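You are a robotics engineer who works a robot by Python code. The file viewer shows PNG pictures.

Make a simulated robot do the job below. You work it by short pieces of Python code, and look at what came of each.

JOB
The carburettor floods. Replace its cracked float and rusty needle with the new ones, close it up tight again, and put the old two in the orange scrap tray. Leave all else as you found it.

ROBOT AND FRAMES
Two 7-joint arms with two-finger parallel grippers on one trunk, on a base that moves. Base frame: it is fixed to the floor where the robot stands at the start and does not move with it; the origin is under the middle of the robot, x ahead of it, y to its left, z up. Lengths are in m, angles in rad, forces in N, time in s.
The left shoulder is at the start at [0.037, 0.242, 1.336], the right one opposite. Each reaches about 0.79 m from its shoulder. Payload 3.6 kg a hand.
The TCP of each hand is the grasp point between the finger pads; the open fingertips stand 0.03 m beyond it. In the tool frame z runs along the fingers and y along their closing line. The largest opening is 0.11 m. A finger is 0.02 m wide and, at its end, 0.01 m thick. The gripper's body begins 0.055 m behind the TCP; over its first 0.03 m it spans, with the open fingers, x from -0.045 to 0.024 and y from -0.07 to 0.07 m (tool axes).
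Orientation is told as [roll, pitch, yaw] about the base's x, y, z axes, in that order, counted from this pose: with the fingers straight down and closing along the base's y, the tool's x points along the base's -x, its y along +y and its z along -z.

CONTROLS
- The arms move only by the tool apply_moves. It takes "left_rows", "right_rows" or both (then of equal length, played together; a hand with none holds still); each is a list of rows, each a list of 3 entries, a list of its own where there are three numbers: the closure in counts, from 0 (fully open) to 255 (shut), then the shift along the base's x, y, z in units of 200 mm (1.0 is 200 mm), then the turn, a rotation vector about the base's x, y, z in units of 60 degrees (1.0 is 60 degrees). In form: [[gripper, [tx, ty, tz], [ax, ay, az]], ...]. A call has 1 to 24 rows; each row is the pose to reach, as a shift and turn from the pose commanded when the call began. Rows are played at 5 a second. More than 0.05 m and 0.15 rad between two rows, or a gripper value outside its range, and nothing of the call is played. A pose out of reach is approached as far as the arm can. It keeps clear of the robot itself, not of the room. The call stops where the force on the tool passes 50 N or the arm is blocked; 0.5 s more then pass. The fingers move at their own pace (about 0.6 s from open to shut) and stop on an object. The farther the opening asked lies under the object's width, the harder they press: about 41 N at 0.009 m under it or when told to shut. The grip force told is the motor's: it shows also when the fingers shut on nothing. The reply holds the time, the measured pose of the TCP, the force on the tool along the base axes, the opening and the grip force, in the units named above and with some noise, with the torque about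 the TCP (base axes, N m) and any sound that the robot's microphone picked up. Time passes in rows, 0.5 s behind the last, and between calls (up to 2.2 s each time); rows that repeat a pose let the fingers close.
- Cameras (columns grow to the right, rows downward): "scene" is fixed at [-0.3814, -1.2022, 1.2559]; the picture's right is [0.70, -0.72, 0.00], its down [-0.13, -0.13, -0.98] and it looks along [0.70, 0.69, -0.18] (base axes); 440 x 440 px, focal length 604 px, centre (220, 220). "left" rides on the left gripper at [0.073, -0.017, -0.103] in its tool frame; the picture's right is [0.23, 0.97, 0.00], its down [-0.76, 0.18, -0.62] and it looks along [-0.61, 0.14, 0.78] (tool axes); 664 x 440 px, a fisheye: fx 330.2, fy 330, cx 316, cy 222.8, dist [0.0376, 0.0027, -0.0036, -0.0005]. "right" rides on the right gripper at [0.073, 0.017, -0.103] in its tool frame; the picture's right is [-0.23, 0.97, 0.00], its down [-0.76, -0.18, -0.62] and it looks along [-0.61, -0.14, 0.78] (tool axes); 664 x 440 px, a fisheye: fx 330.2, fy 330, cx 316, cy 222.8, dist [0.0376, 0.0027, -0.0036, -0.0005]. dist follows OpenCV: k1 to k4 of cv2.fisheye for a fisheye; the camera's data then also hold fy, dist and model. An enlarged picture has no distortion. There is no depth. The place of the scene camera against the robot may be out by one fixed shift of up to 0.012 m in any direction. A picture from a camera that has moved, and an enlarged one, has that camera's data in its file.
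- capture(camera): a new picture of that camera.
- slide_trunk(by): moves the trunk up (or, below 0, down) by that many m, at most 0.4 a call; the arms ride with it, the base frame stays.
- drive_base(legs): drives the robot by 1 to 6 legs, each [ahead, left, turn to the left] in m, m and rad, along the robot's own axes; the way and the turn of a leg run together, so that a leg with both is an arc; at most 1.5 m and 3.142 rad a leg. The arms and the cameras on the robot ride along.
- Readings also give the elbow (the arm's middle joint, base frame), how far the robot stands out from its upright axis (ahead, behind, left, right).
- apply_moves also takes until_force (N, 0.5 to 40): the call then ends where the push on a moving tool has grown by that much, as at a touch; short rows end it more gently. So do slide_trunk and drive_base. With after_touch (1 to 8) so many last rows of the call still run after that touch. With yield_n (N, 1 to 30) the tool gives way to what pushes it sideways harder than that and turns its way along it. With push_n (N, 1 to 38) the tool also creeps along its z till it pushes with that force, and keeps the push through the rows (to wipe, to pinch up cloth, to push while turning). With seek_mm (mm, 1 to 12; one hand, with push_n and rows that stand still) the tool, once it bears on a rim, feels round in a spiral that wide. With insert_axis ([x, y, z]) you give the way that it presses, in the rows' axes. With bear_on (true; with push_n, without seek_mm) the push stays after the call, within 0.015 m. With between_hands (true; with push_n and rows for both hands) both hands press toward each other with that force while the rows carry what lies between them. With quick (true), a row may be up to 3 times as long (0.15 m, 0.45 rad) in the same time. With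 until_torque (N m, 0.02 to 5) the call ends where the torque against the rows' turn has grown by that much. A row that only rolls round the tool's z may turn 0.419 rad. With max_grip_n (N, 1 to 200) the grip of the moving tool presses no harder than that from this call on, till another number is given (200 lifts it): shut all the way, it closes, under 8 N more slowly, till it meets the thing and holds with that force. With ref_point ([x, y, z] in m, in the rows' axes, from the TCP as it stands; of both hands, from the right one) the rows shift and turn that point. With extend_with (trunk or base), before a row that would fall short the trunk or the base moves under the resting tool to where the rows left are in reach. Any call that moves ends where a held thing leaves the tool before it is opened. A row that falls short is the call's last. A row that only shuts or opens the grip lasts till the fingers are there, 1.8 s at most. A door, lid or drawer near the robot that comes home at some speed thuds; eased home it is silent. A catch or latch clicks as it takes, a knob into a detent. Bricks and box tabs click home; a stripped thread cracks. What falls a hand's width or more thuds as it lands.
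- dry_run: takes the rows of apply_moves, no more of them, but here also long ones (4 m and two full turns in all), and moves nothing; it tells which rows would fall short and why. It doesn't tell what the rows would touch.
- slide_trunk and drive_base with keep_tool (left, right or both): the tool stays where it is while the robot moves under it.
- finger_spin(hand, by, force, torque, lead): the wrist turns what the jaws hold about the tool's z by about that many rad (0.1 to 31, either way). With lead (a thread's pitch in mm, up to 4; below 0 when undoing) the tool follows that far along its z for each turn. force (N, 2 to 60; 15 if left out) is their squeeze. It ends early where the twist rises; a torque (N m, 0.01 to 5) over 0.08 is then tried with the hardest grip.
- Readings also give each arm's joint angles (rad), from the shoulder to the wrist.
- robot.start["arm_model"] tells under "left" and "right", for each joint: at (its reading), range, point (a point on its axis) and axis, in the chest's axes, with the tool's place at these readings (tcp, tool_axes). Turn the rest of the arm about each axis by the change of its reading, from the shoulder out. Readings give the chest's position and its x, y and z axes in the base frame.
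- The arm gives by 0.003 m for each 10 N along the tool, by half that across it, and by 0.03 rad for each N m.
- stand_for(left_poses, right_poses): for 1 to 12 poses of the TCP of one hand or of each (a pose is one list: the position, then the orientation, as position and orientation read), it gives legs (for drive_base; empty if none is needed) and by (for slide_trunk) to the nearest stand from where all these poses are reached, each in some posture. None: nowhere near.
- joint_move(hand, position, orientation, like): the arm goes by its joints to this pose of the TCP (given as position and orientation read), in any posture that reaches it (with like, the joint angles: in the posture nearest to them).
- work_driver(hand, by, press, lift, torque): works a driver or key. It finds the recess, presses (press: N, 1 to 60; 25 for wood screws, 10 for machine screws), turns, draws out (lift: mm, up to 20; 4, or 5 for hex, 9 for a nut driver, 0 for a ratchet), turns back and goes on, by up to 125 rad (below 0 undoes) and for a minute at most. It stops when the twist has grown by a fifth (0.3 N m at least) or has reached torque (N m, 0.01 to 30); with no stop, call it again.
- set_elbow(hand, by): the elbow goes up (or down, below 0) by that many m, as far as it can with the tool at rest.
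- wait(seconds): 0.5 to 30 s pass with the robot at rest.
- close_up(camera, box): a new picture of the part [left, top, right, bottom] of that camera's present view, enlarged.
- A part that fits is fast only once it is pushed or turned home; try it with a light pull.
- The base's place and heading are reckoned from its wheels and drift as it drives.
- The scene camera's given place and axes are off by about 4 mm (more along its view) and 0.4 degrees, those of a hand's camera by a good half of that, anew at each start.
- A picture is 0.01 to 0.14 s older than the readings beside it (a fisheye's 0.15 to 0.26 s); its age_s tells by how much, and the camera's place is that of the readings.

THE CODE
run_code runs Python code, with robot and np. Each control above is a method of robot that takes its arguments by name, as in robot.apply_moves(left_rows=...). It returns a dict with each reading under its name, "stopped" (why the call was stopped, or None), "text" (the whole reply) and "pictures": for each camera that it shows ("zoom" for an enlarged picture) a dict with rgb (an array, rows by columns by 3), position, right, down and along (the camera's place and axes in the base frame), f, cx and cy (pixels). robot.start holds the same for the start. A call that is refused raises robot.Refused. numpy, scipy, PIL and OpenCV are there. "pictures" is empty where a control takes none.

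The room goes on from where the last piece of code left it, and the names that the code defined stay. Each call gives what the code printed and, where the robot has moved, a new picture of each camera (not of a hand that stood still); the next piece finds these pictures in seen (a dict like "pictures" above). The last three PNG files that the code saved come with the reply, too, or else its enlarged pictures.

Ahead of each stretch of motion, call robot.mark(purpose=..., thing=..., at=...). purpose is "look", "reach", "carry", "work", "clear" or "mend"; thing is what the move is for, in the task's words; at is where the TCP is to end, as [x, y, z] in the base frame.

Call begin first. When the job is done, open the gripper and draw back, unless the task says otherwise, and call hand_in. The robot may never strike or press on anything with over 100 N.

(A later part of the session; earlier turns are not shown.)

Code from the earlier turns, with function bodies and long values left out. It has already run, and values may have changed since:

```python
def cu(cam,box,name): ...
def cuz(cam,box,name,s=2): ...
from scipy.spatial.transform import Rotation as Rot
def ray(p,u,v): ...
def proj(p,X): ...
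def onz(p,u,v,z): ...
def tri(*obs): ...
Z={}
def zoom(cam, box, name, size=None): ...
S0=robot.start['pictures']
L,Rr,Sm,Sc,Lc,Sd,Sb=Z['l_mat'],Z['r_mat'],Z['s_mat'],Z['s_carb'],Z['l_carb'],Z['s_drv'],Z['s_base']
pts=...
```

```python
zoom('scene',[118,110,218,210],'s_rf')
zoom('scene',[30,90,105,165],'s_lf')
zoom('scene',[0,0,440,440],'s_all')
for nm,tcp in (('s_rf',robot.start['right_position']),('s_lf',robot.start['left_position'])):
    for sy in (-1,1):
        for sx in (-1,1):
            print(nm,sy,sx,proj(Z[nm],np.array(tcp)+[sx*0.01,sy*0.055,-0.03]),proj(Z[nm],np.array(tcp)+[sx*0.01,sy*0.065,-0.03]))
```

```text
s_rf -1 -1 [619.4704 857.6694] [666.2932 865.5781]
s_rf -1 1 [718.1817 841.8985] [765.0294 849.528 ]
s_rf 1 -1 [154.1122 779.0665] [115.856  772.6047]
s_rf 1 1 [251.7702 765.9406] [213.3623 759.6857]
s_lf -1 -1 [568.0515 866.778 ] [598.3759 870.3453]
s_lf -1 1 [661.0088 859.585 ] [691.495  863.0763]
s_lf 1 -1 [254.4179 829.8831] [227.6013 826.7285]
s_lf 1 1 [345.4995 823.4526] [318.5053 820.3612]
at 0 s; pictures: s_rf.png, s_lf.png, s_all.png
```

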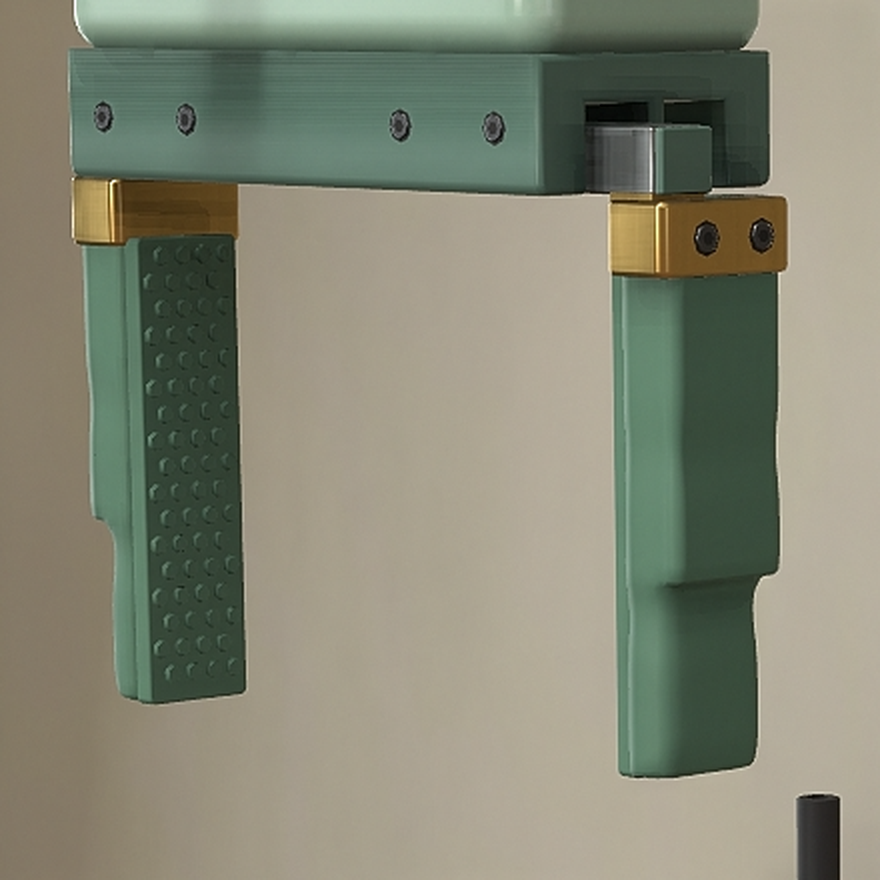

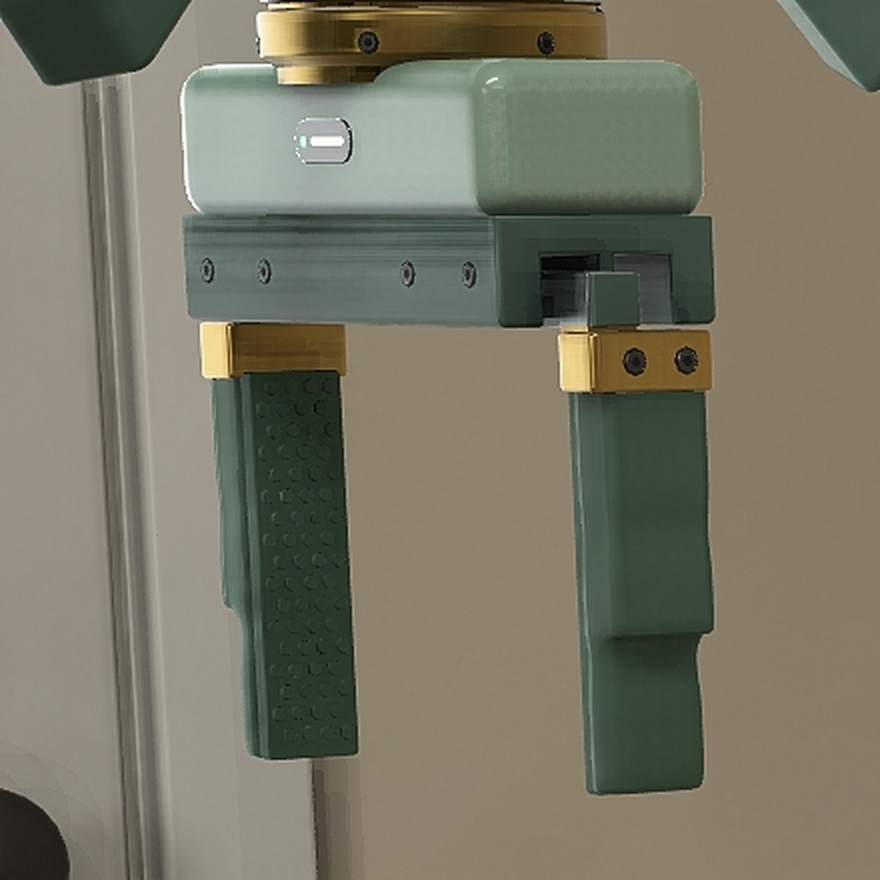

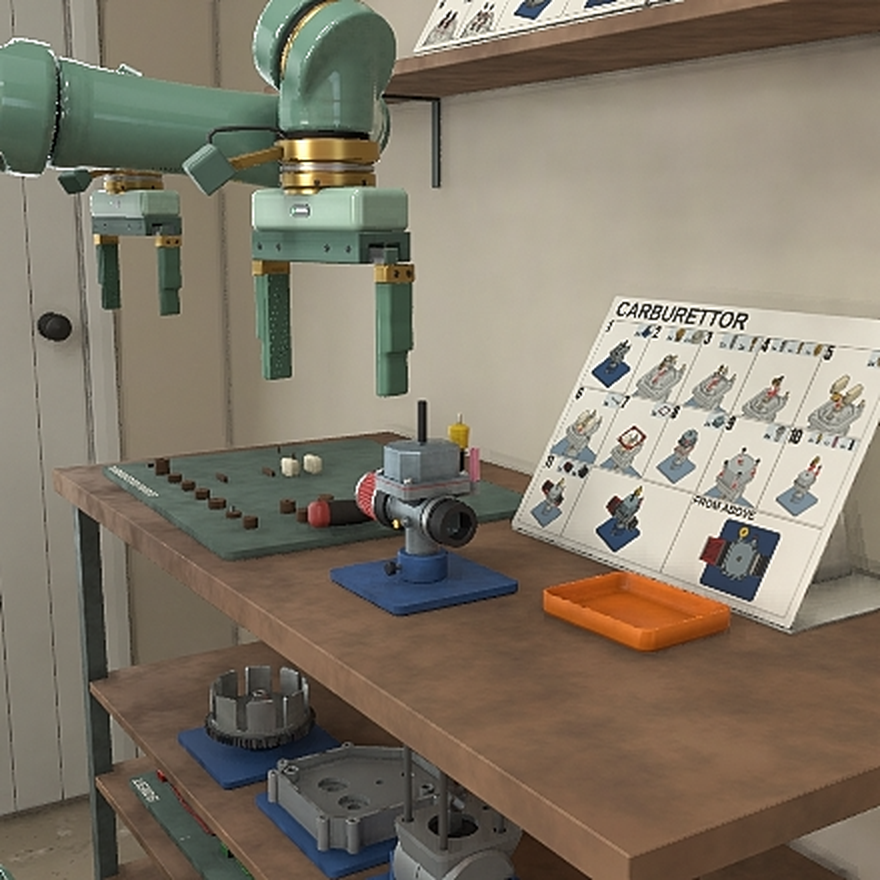

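```python
zoom('left',[130,105,240,215],'l_f1',880)
zoom('left',[390,155,500,265],'l_f2',880)
for nm,sy in (('l_f1',-1),('l_f2',1)):
    for sx in (-1,1):
        print(nm,sy,sx,proj(Z[nm],np.array(robot.start['left_position'])+[sx*0.01,sy*0.055,-0.03]))
r=robot.capture(camera='left'); print(r['text']); print(r['pictures']['left']['position'],r['pictures']['left']['along'])
```

```text
l_f1 -1 -1 [573.183  253.4672]
l_f1 -1 1 [574.3872 521.4132]
l_f2 1 -1 [296.6745 208.3253]
l_f2 1 1 [176.7636 437.9006]
taken
[ 0.2745 -0.0341  1.2678] [ 0.6072  0.1405 -0.7821]
at 0 s; pictures: l_f1.png, l_f2.png
```

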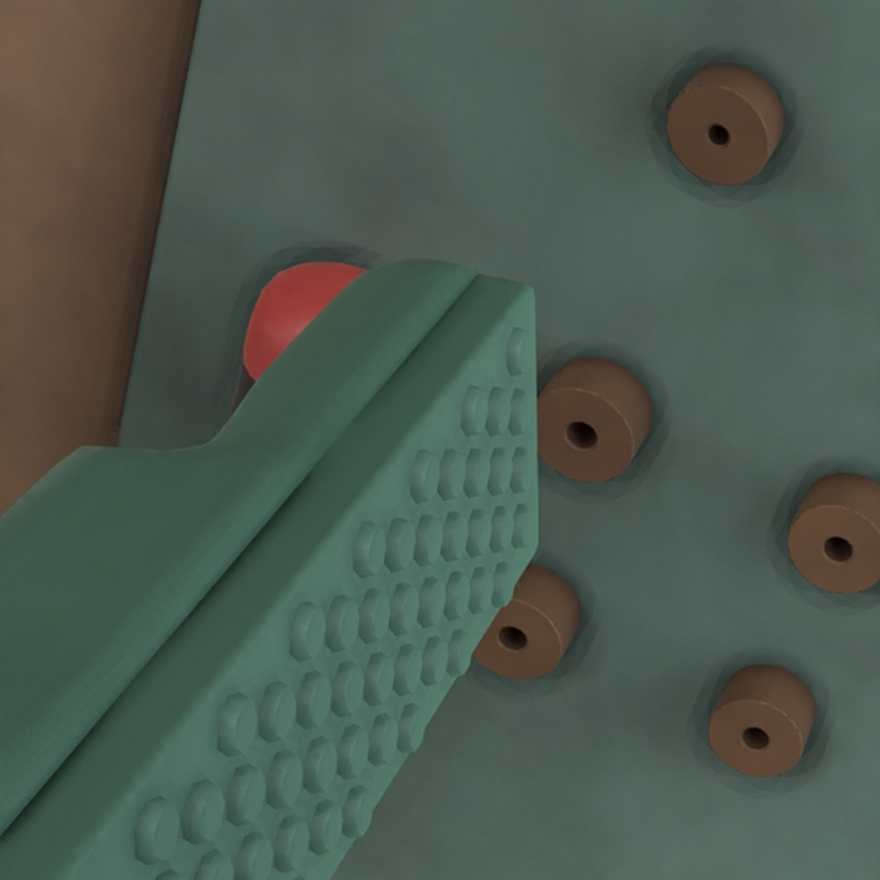

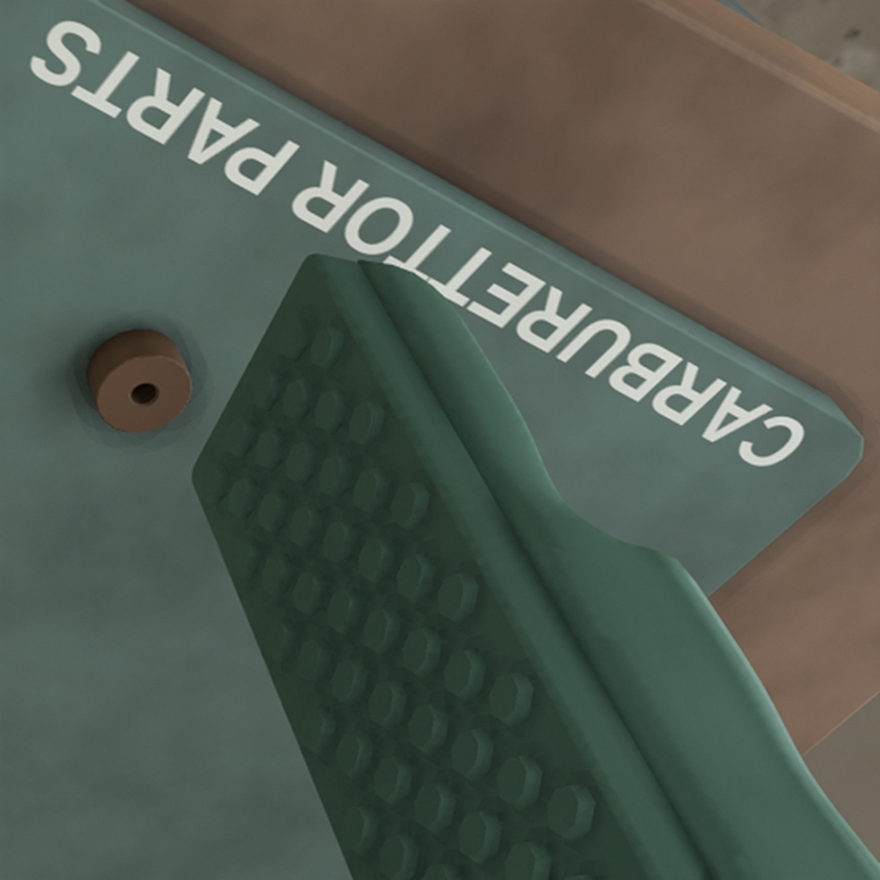

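```python
zoom('right',[135,150,245,260],'r_f1',880)
zoom('right',[400,100,510,210],'r_f2',880)
for nm,sy in (('r_f1',-1),('r_f2',1)):
    for sx in (-1,1):
        print(nm,sy,sx,proj(Z[nm],np.array(robot.start['right_position'])+[sx*0.01,sy*0.055,-0.03]))
```

```text
r_f1 -1 -1 [516.9752 248.031 ]
r_f1 -1 1 [642.9004 481.5395]
r_f2 1 -1 [226.5842 294.6896]
r_f2 1 1 [227.4399 560.2497]
at 0 s; pictures: r_f1.png, r_f2.png
```

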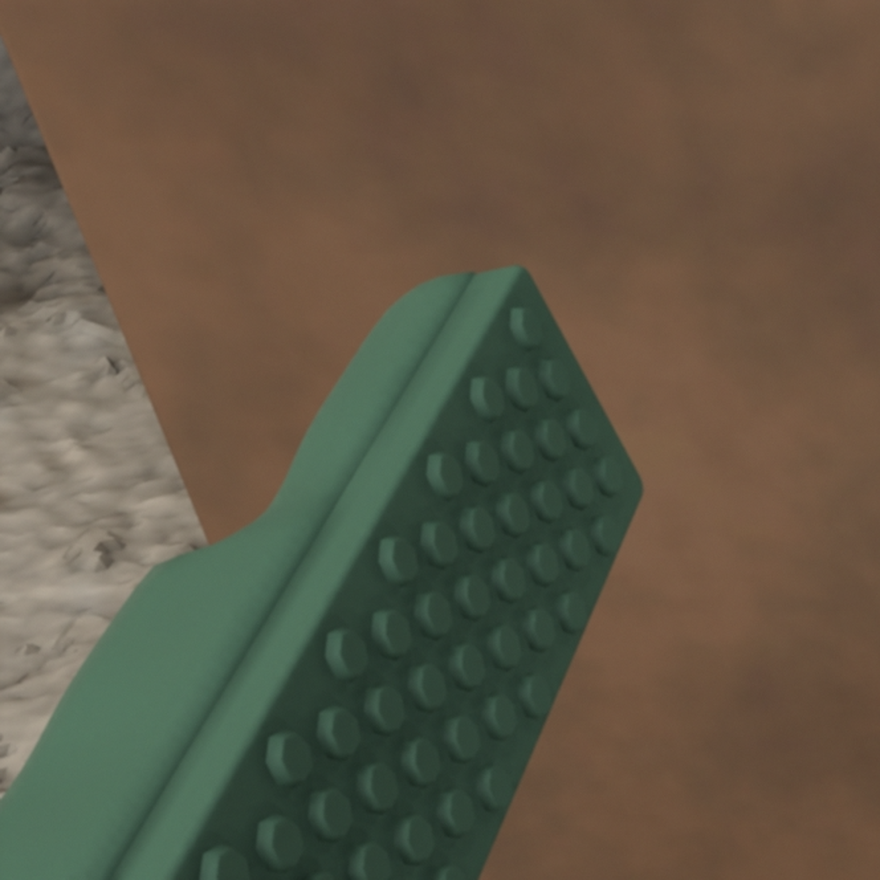

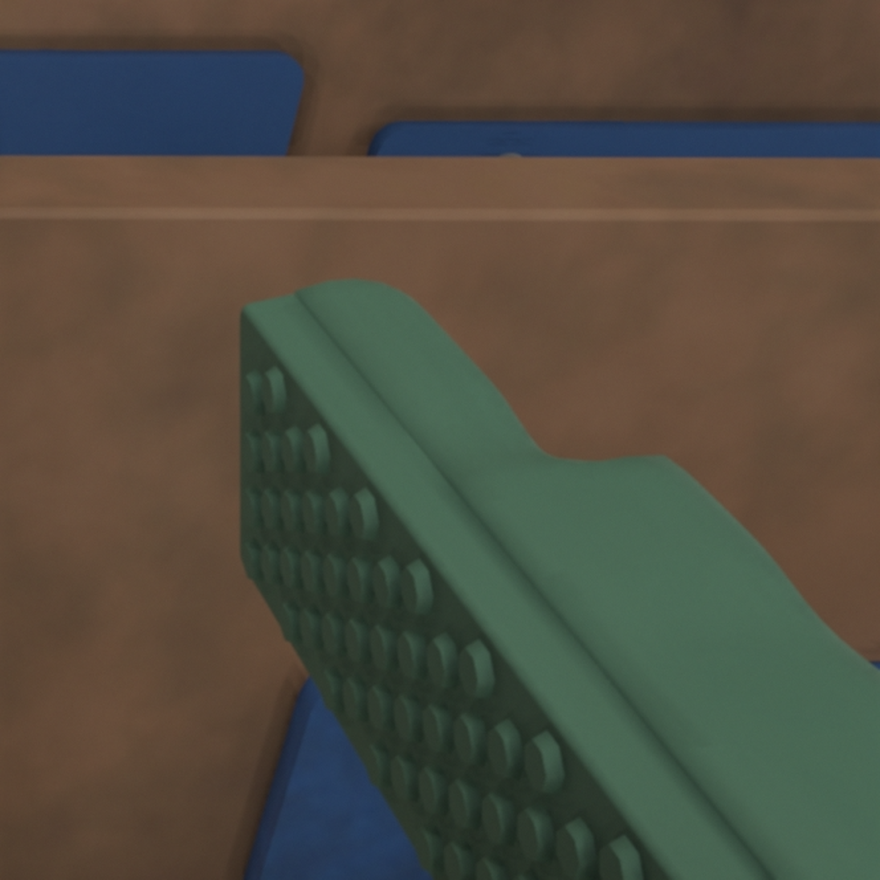

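```python
from scipy.optimize import least_squares
R0=np.diag([-1.,1,-1])
def rpy2R(o): return Rot.from_euler('xyz',o).as_matrix()@R0
def camR(p): 
    M=np.array([p['right'],p['down'],p['along']]).T
    U,_,Vt=np.linalg.svd(M); return U@Vt
st=robot.start
MOUNT={}
for h in ('left','right'):
    Rt=rpy2R(st[h+'_orientation']); p=S0[h]
    MOUNT[h]=(Rt.T@(p['position']-st[h+'_position']),Rt.T@camR(p))
    print(h,MOUNT[h])
def blob(p,u,v,r=16):
    g=p['rgb'].astype(float); u0,v0=int(u-r),int(v-r)
    w=g[v0:v0+2*r,u0:u0+2*r]; m=(w[...,1]-w[...,0])
    t=(np.median(m)+np.percentile(m,3))/2
    from scipy import ndimage as ni
    mk=ni.binary_fill_holes(m<t); lb,n=ni.label(mk); k=lb[r,r]
    yy,xx=np.nonzero(lb==k); return xx.mean()+u0+0.5,yy.mean()+v0+0.5,len(xx)
for h,l in (('left',[(100,280),(202,302),(449,334),(519,336)]),('right',[(108,326),(174,323),(414,292),(516,270)])):
    print([np.round(blob(S0[h],*q,20),2) for q in l])
```

```text
left (array([ 0.0731, -0.0162, -0.1036]), array([[ 0.2257, -0.7618, -0.6072],
       [ 0.9742,  0.1766,  0.1405],
       [ 0.0002, -0.6232,  0.782 ]]))
right (array([ 0.0716,  0.0183, -0.1012]), array([[-0.2267, -0.7609, -0.608 ],
       [ 0.974 , -0.1764, -0.1423],
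       [ 0.001 , -0.6244,  0.7811]]))
[array([100.96, 280.13, 301.  ]), array([202.13, 302.75, 387.  ]), array([449.47, 333.88, 240.  ]), array([518.88, 336.82, 151.  ])]
[array([107.84, 326.5 , 110.  ]), array([173.78, 322.96, 203.  ]), array([414.16, 291.99, 344.  ]), array([517.01, 270.52, 297.  ])]
at 0 s; pictures: none, as the robot has not moved
```

```python
TCP0={h:(np.array(st[h+'_position']),rpy2R(st[h+'_orientation'])) for h in ('left','right')}
CAL={c:np.zeros(6) for c in ('scene','left','right')}
def cor(p,cam,cal=None):
    c=(CAL if cal is None else cal)[cam]; R=camR(p); q=dict(p)
    q['position']=np.array(p['position'])+R@c[:3]
    R2=R@Rot.from_rotvec(c[3:]).as_matrix()
    q['right'],q['down'],q['along']=R2.T
    return q
def camof(nm): return {'s':'scene','l':'left','r':'right'}[nm[0]]
Z['l_0']=S0['left'];Z['r_0']=S0['right']
# tool observations: (pic, hand, kind, args, u, v, sigma px)
TO=[]
def pad(nm,h,sx,sy,u,v,sg=3,op=0.11,T=None): TO.append((nm,T or TCP0[h],'pad',(sx,sy,op),u,v,sg))
def bolt(nm,h,i,u,v,sg,T=None): TO.append((nm,T or TCP0[h],'bolt',i,u,v,sg))
pad('l_f1','left',1,-1,535,286);pad('l_f1','left',-1,-1,538,553);pad('l_f2','left',1,1,312,252);pad('l_f2','left',-1,1,190,478)
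pad('r_f1','right',1,-1,524,263);pad('r_f1','right',-1,-1,645,492);pad('r_f2','right',1,1,241,307);pad('r_f2','right',-1,1,241,566)
pad('s_rf','right',1,1,151,703);pad('s_rf','right',-1,1,245,692);pad('s_rf','right',1,-1,619,776)
pad('s_lf','left',1,1,267,759);pad('s_lf','left',-1,1,358,753);pad('s_lf','left',1,-1,587,794)
for i,q in enumerate([(100.96,280.13),(202.13,302.75),(449.47,333.88),(518.88,336.82)]): bolt('l_0','left',i,*q,1.0)
for i,q in enumerate([(107.84,326.5),(173.78,322.96),(414.16,291.99),(517.01,270.52)]): bolt('r_0','right',i,*q,1.0)
for i,q in enumerate([(493,127),(399,125),(186,119),(103,117)]): bolt('s_rf','right',i,*q,3)
for i,q in enumerate([(469,274),(407,273),(264,271),(206,270)]): bolt('s_lf','left',i,*q,3)
WO={'pinholder':[('l_mat',305,213),('r_mat',342,287),('s_mat',539,524),('l_f1',718,134)],
'needle':[('l_mat',427,275),('r_mat',438,292),('s_mat',455,466)],
'h3':[('l_mat',539,327),('r_mat',520,291),('s_mat',376,437)],
'h4':[('l_mat',642,379),('r_mat',612,295),('s_mat',303,390)],
'h6':[('l_f2',144,393),('s_mat',168,315)],
'sh_a':[('l_f1',582,434),('r_mat',257,373),('s_mat',802,487)],
'sh_b':[('l_f1',838,549),('r_mat',331,376),('s_mat',720,443)],
'sh_c':[('l_f1',755,738),('r_mat',274,431),('s_drv',384,386)],
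'sh_d':[('l_f1',512,637),('r_mat',208,431)],
'peg':[('l_mat',622,686),('r_mat',553,512),('s_mat',750,210)],
'scrFL':[('l_carb',168,511),('s_carb',180,466)],
'ytop':[('l_carb',31,827),('s_carb',639,139)],
'pink':[('l_carb',12,727),('s_carb',729,343)]}
G=np.array([0.01,0.0005,0.03,0.05,0.027,0.0245,-0.067]); Gs=np.array([0.0005,0.0005,0.0005,.02,.02,.002,.02]); G0=G.copy()
def toolpt(kind,a,g):
    if kind=='pad': return np.array([a[0]*g[0],a[1]*(a[2]/2+g[1]),g[2]])
    return np.array([g[5],[-g[3],-g[4],g[4],g[3]][a],g[6]])
W={}
def BA():
    global G
    names=list(WO)
    for n in names:
        if n not in W: W[n]=tri(*[(cor(Z[a],camof(a)),u,v) for a,u,v in WO[n]])[0]
    x0=np.concatenate([CAL['scene'],CAL['left'],CAL['right'],G]+[W[n] for n in names])
    def res(x):
        cal={'scene':x[:6],'left':x[6:12],'right':x[12:18]}; g=x[18:25]; r=[]
        C={}
        def P(a):
            if a not in C: C[a]=cor(Z[a],camof(a),cal)
            return C[a]
        for nm,T,kind,a,u,v,sg in TO: r+=list((proj(P(nm),T[0]+T[1]@toolpt(kind,a,g))-[u,v])/sg)
        for i,n in enumerate(names):
            for a,u,v in WO[n]: r+=list((proj(P(a),x[25+3*i:28+3*i])-[u,v])/2)
        r+=list(x[:3]/0.01)+list(x[3:6]/0.005)+list(x[6:9]/0.002)+list(x[9:12]/0.003)+list(x[12:15]/0.002)+list(x[15:18]/0.003)+list((g-G0)/Gs)
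        return np.array(r)
    s=least_squares(res,x0,x_scale=0.001,loss='soft_l1'); x=s.x
    CAL['scene'],CAL['left'],CAL['right']=x[:6],x[6:12],x[12:18]; G=x[18:25]
    for i,n in enumerate(names): W[n]=x[25+3*i:28+3*i]
    print('rms',np.sqrt(np.mean(s.fun**2)),'max',np.abs(s.fun).max()); print(CAL,G)
    return s
s=BA()
for n in W: print(n,W[n])
```

```text
rms 1.408655515800837 max 13.786261012157183
{'scene': array([ 0.0048,  0.0086, -0.0075, -0.0048, -0.0044,  0.002 ]), 'left': array([ 0.0007, -0.0025,  0.0018,  0.0019, -0.0001, -0.0027]), 'right': array([-0.0001,  0.    , -0.0021,  0.0026, -0.0037,  0.0006])} [ 0.0099  0.0011  0.0299  0.0462  0.0254  0.0233 -0.0647]
pinholder [ 0.418  -0.1156  0.9009]
needle [ 0.4327 -0.0624  0.9031]
h3 [ 0.447  -0.0094  0.8988]
h4 [0.4618 0.0438 0.8997]
h6 [0.4911 0.15   0.8985]
sh_a [ 0.4793 -0.1376  0.9026]
sh_b [ 0.4928 -0.0894  0.9027]
sh_c [ 0.5412 -0.1028  0.9026]
sh_d [ 0.5264 -0.1506  0.9046]
peg [0.6572 0.1041 0.9117]
scrFL [ 0.399  -0.3579  0.9964]
ytop [ 0.479  -0.3875  1.0455]
pink [ 0.4691 -0.4177  1.0154]
at 0 s; pictures: none, as the robot has not moved
```

```python
del WO['peg']; del W['peg']
s=BA()
for n in W: print(n,W[n])
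def C(nm): return cor(Z[nm],camof(nm))
d=W['h6']-W['pinholder']; ang=-np.arctan2(d[0],d[1]); print('bench yaw',np.degrees(ang))
eu=np.array([np.cos(ang),np.sin(ang),0]); ev=np.array([-np.sin(ang),np.cos(ang),0]); ez=np.array([0,0,1.])
def uv(X): return np.array([X@eu,X@ev,X[2]])
# heights from vertical edges
def zat(nm,u,v,xy):
    o,d=ray(C(nm),u,v); t=((np.array(xy)-o[:2])@d[:2])/(d[:2]@d[:2]); return o[2]+t*d[2]
ph=W['pinholder']; o=C('s_mat')['position']; dd=(ph-o)[:2]; dd/=np.linalg.norm(dd)
zm=zat('s_mat',540,582,ph[:2]-0.008*dd); print('mat z',zm)
c=onz(C('s_mat'),430,695,zm); print('mat corner',uv(c)); zt=zat('s_mat',430,736,c[:2]); print('table z',zt)
for n,q in dict(frontL=(57,470),frontR=(632,862),backL=(392,432),chartL=(513,528),chartR=(790,630)).items(): print(n,uv(onz(C('s_all'),*q,zt)))
for n,q in dict(trayFL=(446,480),trayFR=(655,563),trayBR=(820,515),standFL=(22,420),standFR=(158,492),standBR=(396,440)).items(): print(n,uv(onz(C('s_base'),*q,zt)))
for n in W: print(n,uv(W[n]))
print('butt',uv(onz(C('s_drv'),300,490,zm+0.015)))
print('float',uv(onz(C('l_mat'),598,645,zm+0.02)))
def onu(nm,u,v,uu):
    o,d=ray(C(nm),u,v); return o+d*(uu-o@eu)/(d@eu)
print('wall-shelf',uv(onu('s_all',440,97,0.81)),uv(onu('s_all',880,42,0.81)))
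```

```text
rms 0.37617619487300025 max 1.302254777305858
{'scene': array([ 0.0049,  0.0085, -0.0059, -0.0048, -0.0047,  0.0021]), 'left': array([ 0.0007, -0.0026,  0.0019,  0.0015, -0.0002, -0.0025]), 'right': array([-0.0002, -0.0001, -0.002 ,  0.0017, -0.0029,  0.0005])} [ 0.0099  0.0011  0.0299  0.0462  0.0254  0.0233 -0.0646]
pinholder [ 0.4179 -0.1155  0.9011]
needle [ 0.4326 -0.0622  0.9034]
h3 [ 0.447  -0.0093  0.8991]
h4 [0.4617 0.0439 0.9   ]
h6 [0.491  0.1499 0.8987]
sh_a [ 0.4792 -0.1375  0.9029]
sh_b [ 0.4927 -0.0893  0.903 ]
sh_c [ 0.541  -0.1027  0.9028]
sh_d [ 0.5262 -0.1505  0.905 ]
scrFL [ 0.3989 -0.3576  0.9965]
ytop [ 0.4788 -0.3872  1.0455]
pink [ 0.469  -0.4173  1.0155]
bench yaw -15.39489454049081
mat z 0.8893400279743691
mat corner [ 0.3756 -0.0842  0.8893]
table z 0.8801119908535568
frontL [0.323  0.4716 0.8801]
frontR [ 0.3633 -0.775   0.8801]
backL [0.8741 0.4884 0.8801]
chartL [ 0.709  -0.1277  0.8801]
chartR [ 0.7289 -0.5418  0.8801]
trayFL [ 0.5717 -0.3863  0.8801]
trayFR [ 0.5864 -0.519   0.8801]
trayBR [ 0.6878 -0.51    0.8801]
standFL [ 0.4408 -0.202   0.8801]
standFR [ 0.4483 -0.3331  0.8801]
standBR [ 0.5849 -0.3246  0.8801]
pinholder [ 0.4336 -0.0004  0.9011]
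needle [0.4336 0.0548 0.9034]
h3 [0.4334 0.1097 0.8991]
h4 [0.4335 0.1649 0.9   ]
h6 [0.4336 0.2749 0.8987]
sh_a [ 0.4985 -0.0054  0.9029]
sh_b [0.4987 0.0447 0.903 ]
sh_c [0.5488 0.0446 0.9028]
sh_d [ 0.5472 -0.0054  0.905 ]
scrFL [ 0.4795 -0.2389  0.9965]
ytop [ 0.5644 -0.2462  1.0455]
pink [ 0.5629 -0.2778  1.0155]
butt [ 0.4956 -0.0318  0.9043]
float [0.5932 0.2312 0.9093]
wall-shelf [0.81   0.2144 1.3964] [ 0.81   -0.5302  1.3847]
at 0 s; pictures: none, as the robot has not moved
```

```python
def B(u,v,z): return u*eu+v*ev+z*ez
def pose(u,v,z,yaw=0,roll=0,pitch=0): return [float(a) for a in B(u,v,z)]+[roll,pitch,float(ang+yaw)]
Lp=[pose(0.56,-0.04,0.92),pose(0.48,-0.24,1.025),pose(0.54,-0.29,1.025),pose(0.55,0.045,0.935),pose(0.593,0.231,0.93),pose(0.434,0.055,0.93),pose(0.51,-0.265,1.12)]
Rp=[pose(0.48,-0.24,1.18),pose(0.54,-0.29,1.17),pose(0.49,-0.29,1.03),pose(0.62,-0.45,0.95)]
r=robot.stand_for(left_poses=Lp,right_poses=Rp); print(r['text'] if r else r)
r=robot.stand_for(left_poses=Lp+[pose(0.60,-0.42,0.95)],right_poses=Rp); print(r['text'] if r else r)
r=robot.stand_for(left_poses=Lp+[pose(0.60,-0.42,0.93,roll=-0.5,pitch=-0.4)],right_poses=Rp); print(r['text'] if r else r)
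print(uv(onu('s_all',440,97,0.885)),uv(onu('s_all',880,42,0.905)))
print(uv(onz(C('s_all'),400,72,1.41)),uv(onz(C('s_all'),760,8,1.41)))
```

```text
legs: [[0.0, -0.3, 0.0]]
by: -0.3
legs: None
by: None
legs: None
by: None
[0.885  0.3441 1.4093] [ 0.905  -0.4484  1.3998]
[0.6754 0.0787 1.41  ] [ 0.7094 -0.4906  1.41  ]
at 0 s; pictures: scene
```

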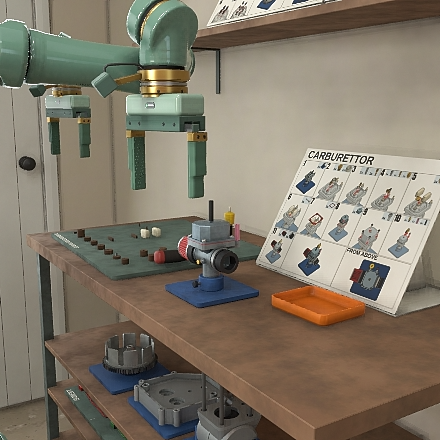

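```python
import time
for z in (0.93,1.03,1.18):
    for x in (0.5,0.55,0.6,0.65,0.7,0.75,0.8):
        r=robot.stand_for(left_poses=[[x,0.242,z,0,0,0]]); print(z,x,r['legs'],r['by'])
zoom('right',[400,0,664,120],'r_base')
```

```text
0.93 0.5 [] -0.1
0.93 0.55 [] -0.2
0.93 0.6 [[0.075, 0.0, 0.0]] -0.1
0.93 0.65 [[0.075, 0.0, 0.0]] -0.2
0.93 0.7 [[0.075, 0.0, 0.0], [0.0, 0.0, -0.262]] -0.2
0.93 0.75 [[0.075, 0.0, 0.0], [0.0, 0.0, -0.524]] -0.2
0.93 0.8 [[0.15, 0.225, 0.0], [0.0, 0.0, -0.524]] -0.2
1.03 0.5 [] 0.0
1.03 0.55 [[0.075, 0.0, 0.0]] 0.0
1.03 0.6 [[0.075, 0.0, 0.0]] -0.1
1.03 0.65 [[0.075, 0.0, 0.0]] -0.3
1.03 0.7 [[0.075, 0.0, 0.0], [0.0, 0.0, -0.262]] -0.2
1.03 0.75 [[0.075, 0.075, 0.0], [0.0, 0.0, -0.524]] -0.2
1.03 0.8 [[0.15, 0.225, 0.0], [0.0, 0.0, -0.524]] -0.2
1.18 0.5 [] 0.0
1.18 0.55 [[0.075, 0.0, 0.0]] 0.0
1.18 0.6 [[0.075, 0.0, 0.0]] 0.0
1.18 0.65 [[0.075, 0.0, 0.0], [0.0, 0.0, -0.262]] 0.0
1.18 0.7 [[0.075, 0.0, 0.0], [0.0, 0.0, -0.524]] 0.0
1.18 0.75 [[0.15, 0.225, 0.0], [0.0, 0.0, -0.524]] 0.0
1.18 0.8 [[0.15, 0.225, 0.0], [0.0, 0.0, -1.047]] 0.0
at 0 s; pictures: scene, r_base.png
```

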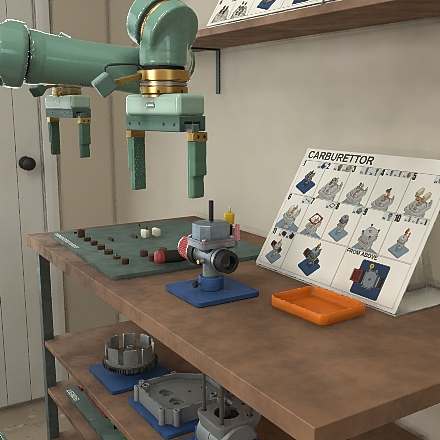

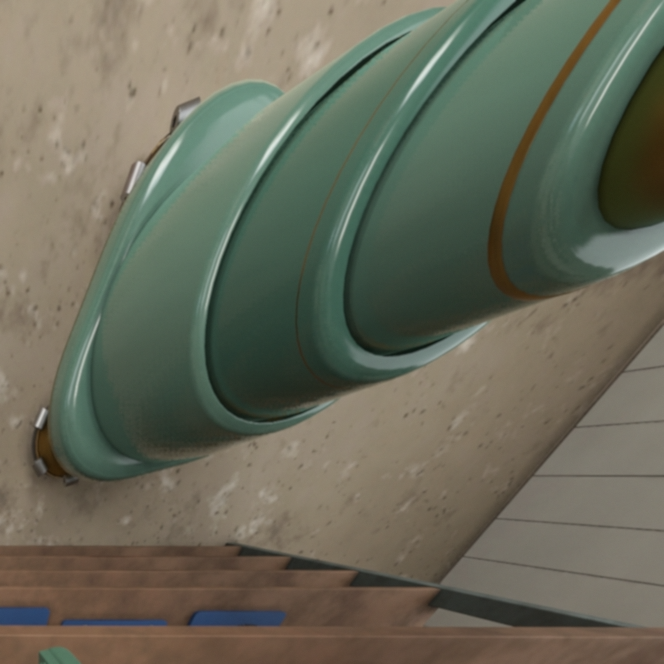

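```python
for q,z in (((35,450),0.06),((70,485),0.06),((100,480),0.13),((180,110),0.08),((250,80),0.13),((330,403),0.3),((370,385),0.55)):
    print(q,onz(C('r_base'),*q,z))
print('lowest shelf edge',[ (z,uv(onz(C('r_base'),100,546,z))) for z in (0.1,0.15,0.2,0.25)])
AM=st['arm_model']
def fk(h,q,full=False):
    m=AM[h]; R=np.eye(3); t=np.zeros(3); P=[];A=[]
    for i in range(7):
        p=R@np.array(m['point'][i])+t; a=R@np.array(m['axis'][i]); a/=np.linalg.norm(a); P.append(p);A.append(a)
        Ri=Rot.from_rotvec(a*(q[i]-m['at'][i])).as_matrix(); R=Ri@R; t=Ri@(t-p)+p
    X=R@np.array(m['tcp'])+t; Rt=R@np.array(m['tool_axes']).T
    return (X,Rt,np.array(P),np.array(A)) if full else (X,Rt)
for h in AM:
    X,Rt,P,A=fk(h,st[h+'_joint angles'],True); Rc=np.array(st['chest axes']).T
    print(h,Rc@X+st['chest position'],np.linalg.norm(P[3]-P[1]),np.linalg.norm(P[5]-P[3]),np.linalg.norm(X-P[5]))
    q=np.array(st[h+'_joint angles']); 
    for e in (0.035,0.3,0.6,0.9):
        q[3]=e; X,Rt,P,A=fk(h,q,True); print(e,np.linalg.norm(P[5]-P[1]))
```

```text
(35, 450) [ 0.0994 -0.2323  0.06  ]
(70, 485) [ 0.1937 -0.1416  0.06  ]
(100, 480) [ 0.1938 -0.0935  0.13  ]
(180, 110) [-0.2991  0.01    0.08  ]
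(250, 80) [-0.2844  0.0895  0.13  ]
(330, 403) [0.1553 0.2536 0.3   ]
(370, 385) [0.1273 0.0863 0.55  ]
lowest shelf edge [(0.1, array([0.3563, 0.0297, 0.1   ])), (0.15, array([0.3506, 0.006 , 0.15  ])), (0.2, array([ 0.3449, -0.0178,  0.2   ])), (0.25, array([ 0.3392, -0.0416,  0.25  ]))]
left [ 0.3486 -0.0182  1.1642] 0.31329364593870673 0.28946636300356887 0.1900085787530563
0.035 0.6008506228493014
0.3 0.6019206544731963
0.6 0.5904242977746254
0.9 0.5656909404294403
right [ 0.1507 -0.5802  1.1572] 0.313304921443924 0.2894222170923593 0.18990932047907558
0.035 0.6008244102595587
0.3 0.6018834906046521
0.6 0.5903756276023036
0.9 0.5656319657438428
at 0 s; pictures: none, as the robot has not moved
```

```python
for q in ((30,25),(90,3),(5,30),(100,95),(10,130),(150,110)):
    print(q,onz(C('r_0'),*q,0.0),onz(C('r_0'),*q,0.8))
for X in ([0,-0.65,0],[0.2,-0.6,0],[-0.25,-0.4,0],[0,-1.0,1.15]): print(X,proj(C('r_0'),X))
zoom('right',[0,0,200,200],'r_floor')
```

```text
(30, 25) [-0.296  -1.7536  0.    ] [-0.0594 -0.9979  0.8   ]
(90, 3) [-0.2209 -1.4077  0.    ] [-0.032  -0.8714  0.8   ]
(5, 30) [-0.3599 -1.9181  0.    ] [-0.0828 -1.058   0.8   ]
(100, 95) [ 0.1535 -1.5446  0.    ] [ 0.1048 -0.9215  0.8   ]
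(10, 130) [ 0.0812 -2.22    0.    ] [ 0.0784 -1.1683  0.8   ]
(150, 110) [ 0.3021 -1.3395  0.    ] [ 0.1592 -0.8465  0.8   ]
[0, -0.65, 0] [287.6849 -17.3792]
[0.2, -0.6, 0] [315.1844  32.2178]
[-0.25, -0.4, 0] [342.7924 -99.4458]
[0, -1.0, 1.15] [-146.2145  170.7098]
at 0 s; pictures: r_floor.png
```

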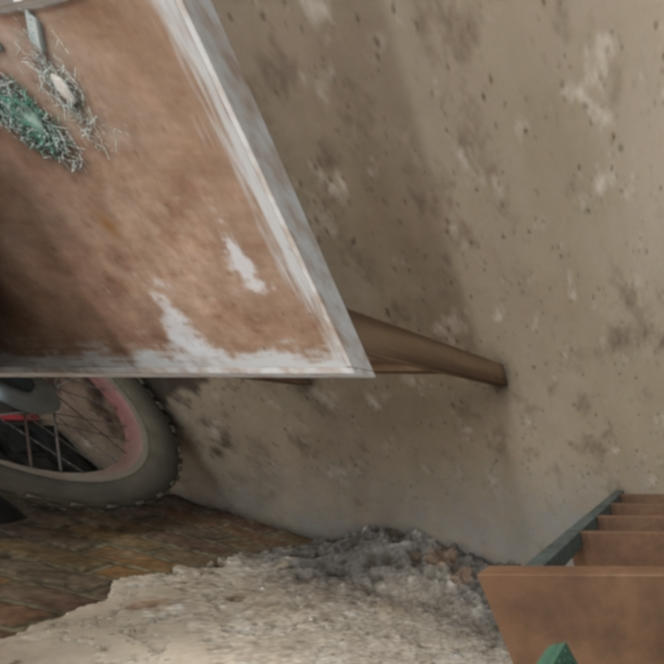

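```python
foot=onz(C('r_floor'),505,375,0); print('foot',foot)
for z in (0.6,0.7,0.8): print(z,onz(C('r_floor'),372,376,z),onz(C('r_floor'),212,0,z))
tgt=B(0.088,-0.335,0); th=np.radians(-13.5)
V=np.array([[np.sin(th)/th,-(1-np.cos(th))/th],[(1-np.cos(th))/th,np.sin(th)/th]])
leg=list(np.linalg.solve(V,tgt[:2]))+[th]; print(tgt,leg)
ST=dict(st); LOG=[]
def upd(r,show=True):
    for k in r:
        if k not in ('pictures','text'): ST[k]=r[k]
    LOG.append({k:v for k,v in r.items() if k!='pictures'})
    for h in ('left','right'):
        if h in r.get('pictures',{}) and h+'_position' in r:
            Rt=rpy2R(r[h+'_orientation']); p=r['pictures'][h]
            MT[h].append((Rt.T@(p['position']-r[h+'_position']),Rt.T@camR(p)))
    if show:
        print('t',r.get('time_s'),'stopped',r.get('stopped'))
        for h in ('left','right'):
            if h+'_position' in r and (show is True or show==h):
                print(' ',h,r[h+'_position'],r[h+'_orientation'],'F',r[h+'_wrist_force'],'T',r[h+'_wrist_torque'],'op',r[h+'_opening'],'g',r[h+'_grip_force'])
    return r
MT={h:[MOUNT[h]] for h in MOUNT}
```

```text
foot [-0.1663 -1.041   0.    ]
0.6 [-0.0953 -1.0073  0.6   ] [-0.3518 -0.9408  0.6   ]
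0.7 [-0.0693 -0.94    0.7   ] [-0.2869 -0.8836  0.7   ]
0.8 [-0.0432 -0.8727  0.8   ] [-0.222  -0.8263  0.8   ]
[-0.0041 -0.3463  0.    ] [np.float64(0.036731266232755404), np.float64(-0.3452193215271579), np.float64(-0.23561944901923448)]
at 0 s; pictures: none, as the robot has not moved
```

```python
robot.mark(purpose='reach',thing='screwdriver',at=[float(a) for a in ST['left_position']])
r=upd(robot.drive_base(legs=[[float(a) for a in leg]],keep_tool='left')); print(r['text'])
```

```text
t 7.6 stopped None
  left [0.3468, -0.0254, 1.1652] [-0.001, 0.001, -0.006] F [-0.2, 0.0, 0.1] T [-0.02, 0.01, 0.02] op 0.1099 g 0.1
  right [0.0005, -0.9518, 1.1576] [-0.002, 0.0, -0.239] F [-0.4, 0.1, 0.6] T [0.02, 0.02, 0.0] op 0.1102 g 0.1
time_s: 7.6
left_position: [0.3468, -0.0254, 1.1652]
left_orientation: [-0.001, 0.001, -0.006]
left_wrist_force: [-0.2, 0.0, 0.1]
left_wrist_torque: [-0.02, 0.01, 0.02]
left_opening: 0.1099
left_grip_force: 0.1
left_joint angles: [1.913, 1.723, -1.752, 2.374, 2.318, -2.065, 1.588]
left_elbow: [0.1433, 0.1813, 1.3238]
right_position: [0.0005, -0.9518, 1.1576]
right_orientation: [-0.002, 0.0, -0.239]
right_wrist_force: [-0.4, 0.1, 0.6]
right_wrist_torque: [0.02, 0.02, 0.0]
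right_opening: 0.1102
right_grip_force: 0.1
right_joint angles: [1.501, 0.279, 1.477, 2.073, 0.862, 2.154, 0.047]
right_elbow: [0.2261, -0.7746, 1.3007]
trunk travel left (down, up): [-0.448, 0.316]
robot x, y, heading: [-0.0049, -0.3493, -0.234]
stands out: [0.4, 0.304, 0.621, 0.65]
chest position: [0.0112, -0.3572, 1.3344]
chest axes: [[0.9703, -0.2372, -0.0485], [0.2375, 0.9714, 0.0001], [0.047, -0.0116, 0.9988]]
at 8 s; pictures: scene, right, left
```

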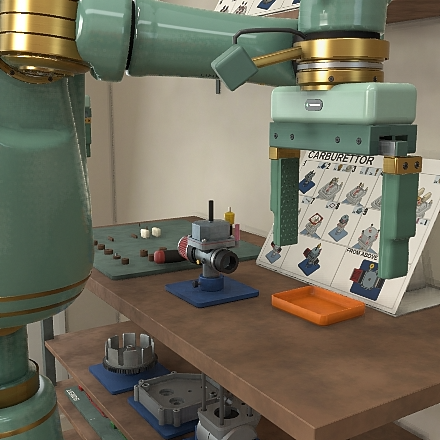

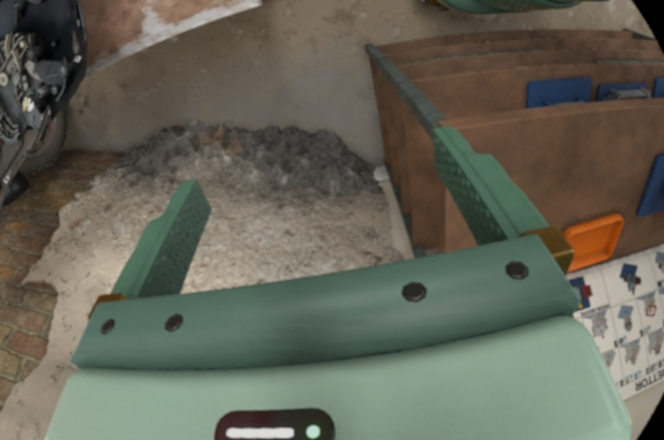

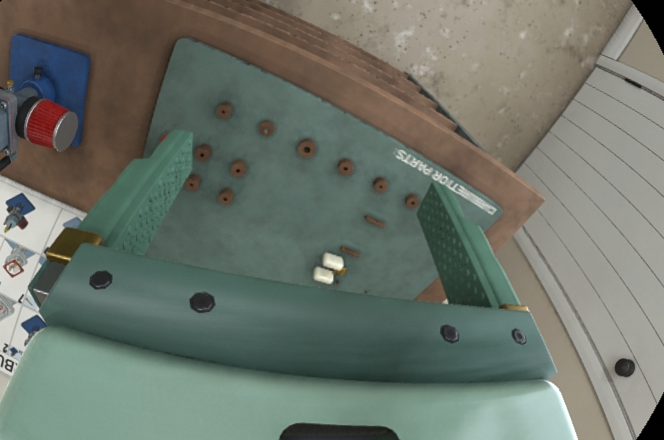

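```python
from scipy.spatial.transform import Slerp
def meas(h): return np.array(ST[h+'_position']),rpy2R(ST[h+'_orientation'])
CMD={h:meas(h) for h in ('left','right')}; GR={'left':0,'right':0}
def gcount(w): return int(round(np.clip(255*(1-w/0.11),0,255)))
def Rz(a): return Rot.from_rotvec([0,0,a]).as_matrix()
def Rax(ax,a): return Rot.from_rotvec(np.array(ax)/np.linalg.norm(ax)*a).as_matrix()
def Rd(yaw): return Rz(yaw)@R0
def rv(Ra,Rb): return Rot.from_matrix(Rb@Ra.T).as_rotvec()
def dense(start,wps,blend):
    # wps: (pos,R,grip); returns finely sampled, corner-rounded path
    P=[start]+list(wps); out=[]
    for a,b in zip(P[:-1],P[1:]):
        w=rv(a[1],b[1]); L=max(np.linalg.norm(b[0]-a[0]),np.linalg.norm(w)*0.3,1e-4); n=max(2,int(L/0.001))
        for i in range(1,n+1):
            s=i/n; out.append((a[0]+s*(b[0]-a[0]),Rot.from_rotvec(s*w).as_matrix()@a[1],a[2]+s*(b[2]-a[2])))
    out=[start]+out
    if blend>0 and len(wps)>1:
        X=np.array([o[0] for o in out]); k=int(blend/0.001); Y=X.copy()
        for i in range(len(X)):
            m=min(k,i,len(X)-1-i); Y[i]=X[i-m:i+m+1].mean(0)
        out=[(y,o[1],o[2]) for y,o in zip(Y,out)]
    return out
def ease(n):
    if n<=2: return np.arange(1,n+1)/n
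    w=np.ones(n); k=min(3,(n-1)//2)
    for i in range(k): w[i]=w[-1-i]=(i+1)/(k+1)
    return np.cumsum(w)/w.sum()
def sample(D,n): 
    o=[]
    for s in ease(n):
        f=s*(len(D)-1); i=min(int(f),len(D)-2); t=f-i; a,b=D[i],D[i+1]
        o.append((a[0]+t*(b[0]-a[0]),Rot.from_rotvec(t*rv(a[1],b[1])).as_matrix()@a[1],a[2]+t*(b[2]-a[2])))
    return o
def okstep(S,start,step):
    P=[start]+S
    return all(np.linalg.norm(b[0]-a[0])<=step and np.linalg.norm(rv(a[1],b[1]))<=0.145 for a,b in zip(P[:-1],P[1:]))
def torows(S,base): return [[int(round(s[2])),[float(a) for a in (s[0]-base[0])/0.2],[float(a) for a in rv(base[1],s[1])/(np.pi/3)]] for s in S]
def plan(paths,step=0.045,blend=0.02,n=1):
    D={};S0_={}
    for h,w in paths.items():
        S0_[h]=(CMD[h][0],CMD[h][1],GR[h]); prev=S0_[h]; ww=[]
        for q in w:
            q=tuple(q)+(None,)*(3-len(q))
            prev=(prev[0] if q[0] is None else np.array(q[0],float),prev[1] if q[1] is None else q[1],prev[2] if q[2] is None else q[2]); ww.append(prev)
        D[h]=dense(S0_[h],ww,blend)
    while True:
        S={h:sample(D[h],n) for h in D}
        if all(okstep(S[h],S0_[h],step) for h in D): return S
        n+=1
def go(left=None,right=None,step=0.045,blend=0.02,n=1,dry=False,hold=0,show=True,**kw):
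    paths={h:w for h,w in (('left',left),('right',right)) if w is not None}
    S=plan(paths,step,blend,n)
    for h in S: S[h]=S[h]+[S[h][-1]]*hold
    N=len(next(iter(S.values())))
    if dry:
        idx=sorted(set(np.linspace(0,N-1,min(N,24)).round().astype(int)))
        r=robot.dry_run(**{h+'_rows':torows([S[h][i] for i in idx],CMD[h]) for h in S}); print(N,'rows:',r['text']); return r
    nch=-(-N//24); sz=-(-N//nch)
    for i in range(0,N,sz):
        r=robot.apply_moves(**{h+'_rows':torows(S[h][i:i+sz],CMD[h]) for h in S},**kw)
        upd(r,False)
        for h in S:
            e=S[h][i:i+sz][-1]; GR[h]=int(round(e[2]))
            CMD[h]=meas(h) if (r['stopped'] or any(k in kw for k in ('push_n','yield_n'))) else (e[0],e[1])
        if r['stopped']: break
    if show:
        print('rows',N,'t',r['time_s'],'stopped',r['stopped'])
        extra=[l for l in r['text'].split('\n') if not l.startswith(('time_s','left_','right_','trunk','robot x','stands','chest'))]
        if extra: print(extra)
        for h in S:
            print(' ',h,r[h+'_position'],r[h+'_orientation'],'F',r[h+'_wrist_force'],'T',r[h+'_wrist_torque'],'op',r[h+'_opening'],'g',r[h+'_grip_force'],'err mm',np.round((meas(h)[0]-CMD[h][0])*1000,1))
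    return r
def mark(p,t,at): robot.mark(purpose=p,thing=t,at=[round(float(a),4) for a in at])
RB=Rd(ang)
RHR=Rax(eu,np.pi/4)@RB   # right hand pointing down-left
print(RHR[:,2]@np.array([eu,ev,ez]).T)
go(left=[(B(0.53,-0.035,1.14),RB,gcount(0.05))],right=[(B(0.42,-0.52,1.39),RHR,gcount(0.05))],dry=True)
print(MT)
```

```text
[ 0.      0.7071 -0.7071]
14 rows: right hand would fall short: row 14 (row 14: joint 1, 2 at its end (1 is at the shoulder); short by 0.009 m and 0.017 rad; another posture of the arm reaches the last pose; with extend_with the robot looks for a place from which the rows are in reach)
{'left': [(array([ 0.0731, -0.0162, -0.1036]), array([[ 0.2257, -0.7618, -0.6072],
       [ 0.9742,  0.1766,  0.1405],
       [ 0.0002, -0.6232,  0.782 ]]))], 'right': [(array([ 0.0716,  0.0183, -0.1012]), array([[-0.2267, -0.7609, -0.608 ],
       [ 0.974 , -0.1764, -0.1423],
       [ 0.001 , -0.6244,  0.7811]]))]}
at 8 s; pictures: scene
```

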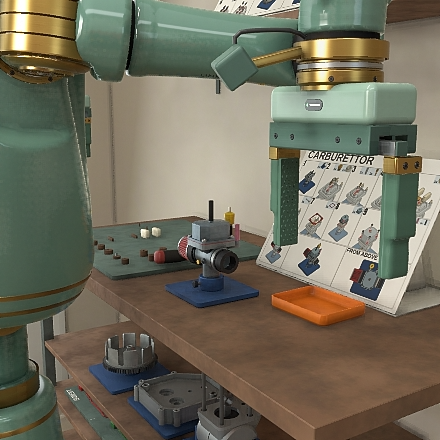

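```python
def chest(dz=0): return np.array(ST['chest position'])+[0,0,dz],np.array(ST['chest axes']).T
def ik(h,X,R,q0,dz=0,it=150,center=0.0):
    c,Rc=chest(dz); Xt=Rc.T@(X-c); Rt=Rc.T@R; q=np.array(q0,float); lo,hi=np.array(AM[h]['range']).T
    for k in range(it):
        x,r,P,A=fk(h,q,True); e=np.r_[Xt-x,0.3*rv(r,Rt)]
        if np.linalg.norm(e)<2e-4 and (center==0 or k>40): break
        J=np.vstack([np.cross(A,x-P).T,0.3*A.T]); Ji=J.T@np.linalg.inv(J@J.T+1e-4*np.eye(6)); dq=Ji@e
        if center and k<40: dq+=(np.eye(7)-Ji@J)@(center*(1/(q-lo+.05)**2-1/(hi-q+.05)**2).clip(-5,5))
        m=np.abs(dq).max(); q=np.clip(q+dq*min(1,0.3/m),lo,hi)
    x,r,P,A=fk(h,q,True); err=np.linalg.norm(np.r_[Xt-x,0.3*rv(r,Rt)])
    return q,err,np.min(np.r_[q-lo,hi-q]),Rc@P[3]+c
rng=np.random.default_rng(0)
def postures(h,X,R,dz=0,n=30):
    lo,hi=np.array(AM[h]['range']).T; out=[]
    for i in range(n):
        q,e,m,el=ik(h,X,R,rng.uniform(lo,hi),dz,center=0.03)
        if e<1e-3 and not any(np.abs(q-o[0]).max()<0.4 for o in out): out.append((q,m,el))
    for q,m,el in sorted(out,key=lambda o:-o[1]): print('   ',np.round(q,2),'margin %.2f'%m,'elbow',np.round(uv(el),2))
print('chest uv',uv(chest()[0]))
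for nm,X,R in (('hand-over',B(0.42,-0.42,1.25),RHR),('screw',B(0.54,-0.245,1.17),RB),('pin',B(0.49,-0.29,1.03),Rd(ang+np.pi/2))):
    print(nm); postures('right',X,R,-0.1,20)
```

```text
chest uv [ 0.1056 -0.3414  1.3344]
hand-over
    [ 1.5   0.83 -0.85  2.19  2.46 -1.6   1.95] margin 0.32 elbow [ 0.37 -0.79  1.23]
    [ 1.45  0.79 -0.78  2.19 -1.69  1.66 -2.15] margin 0.32 elbow [ 0.37 -0.78  1.21]
    [ 1.95  0.96 -1.4   2.19 -1.29  1.23 -2.18] margin 0.32 elbow [ 0.33 -0.82  1.3 ]
    [-0.69  2.21  1.15  2.19  2.75 -0.96  1.28] margin 0.11 elbow [ 0.29 -0.81  1.38]
    [-0.18  2.57  0.49  2.19 -2.76 -0.8   0.46] margin 0.00 elbow [ 0.22 -0.74  1.49]
screw
    [ 1.83 -0.13 -1.44  1.08  2.48 -2.19  2.04] margin 0.27 elbow [ 0.43 -0.51  1.3 ]
    [ 2.   -0.13 -1.71  1.08 -1.78  1.93 -2.55] margin 0.27 elbow [ 0.42 -0.51  1.34]
    [ 2.45 -0.4  -2.54  1.08 -2.86 -1.48  1.2 ] margin 0.00 elbow [ 0.34 -0.44  1.42]
pin
    [ 1.59  0.1  -1.58  1.59  2.15 -1.89  0.55] margin 0.50 elbow [ 0.45 -0.58  1.23]
    [ 1.61  0.1  -1.61  1.59 -2.17  1.86  2.5 ] margin 0.50 elbow [ 0.45 -0.58  1.23]
    [ 1.12 -0.03 -1.03  1.59  2.85  2.86  1.63] margin 0.00 elbow [ 0.41 -0.54  1.1 ]
at 8 s; pictures: none, as the robot has not moved
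```

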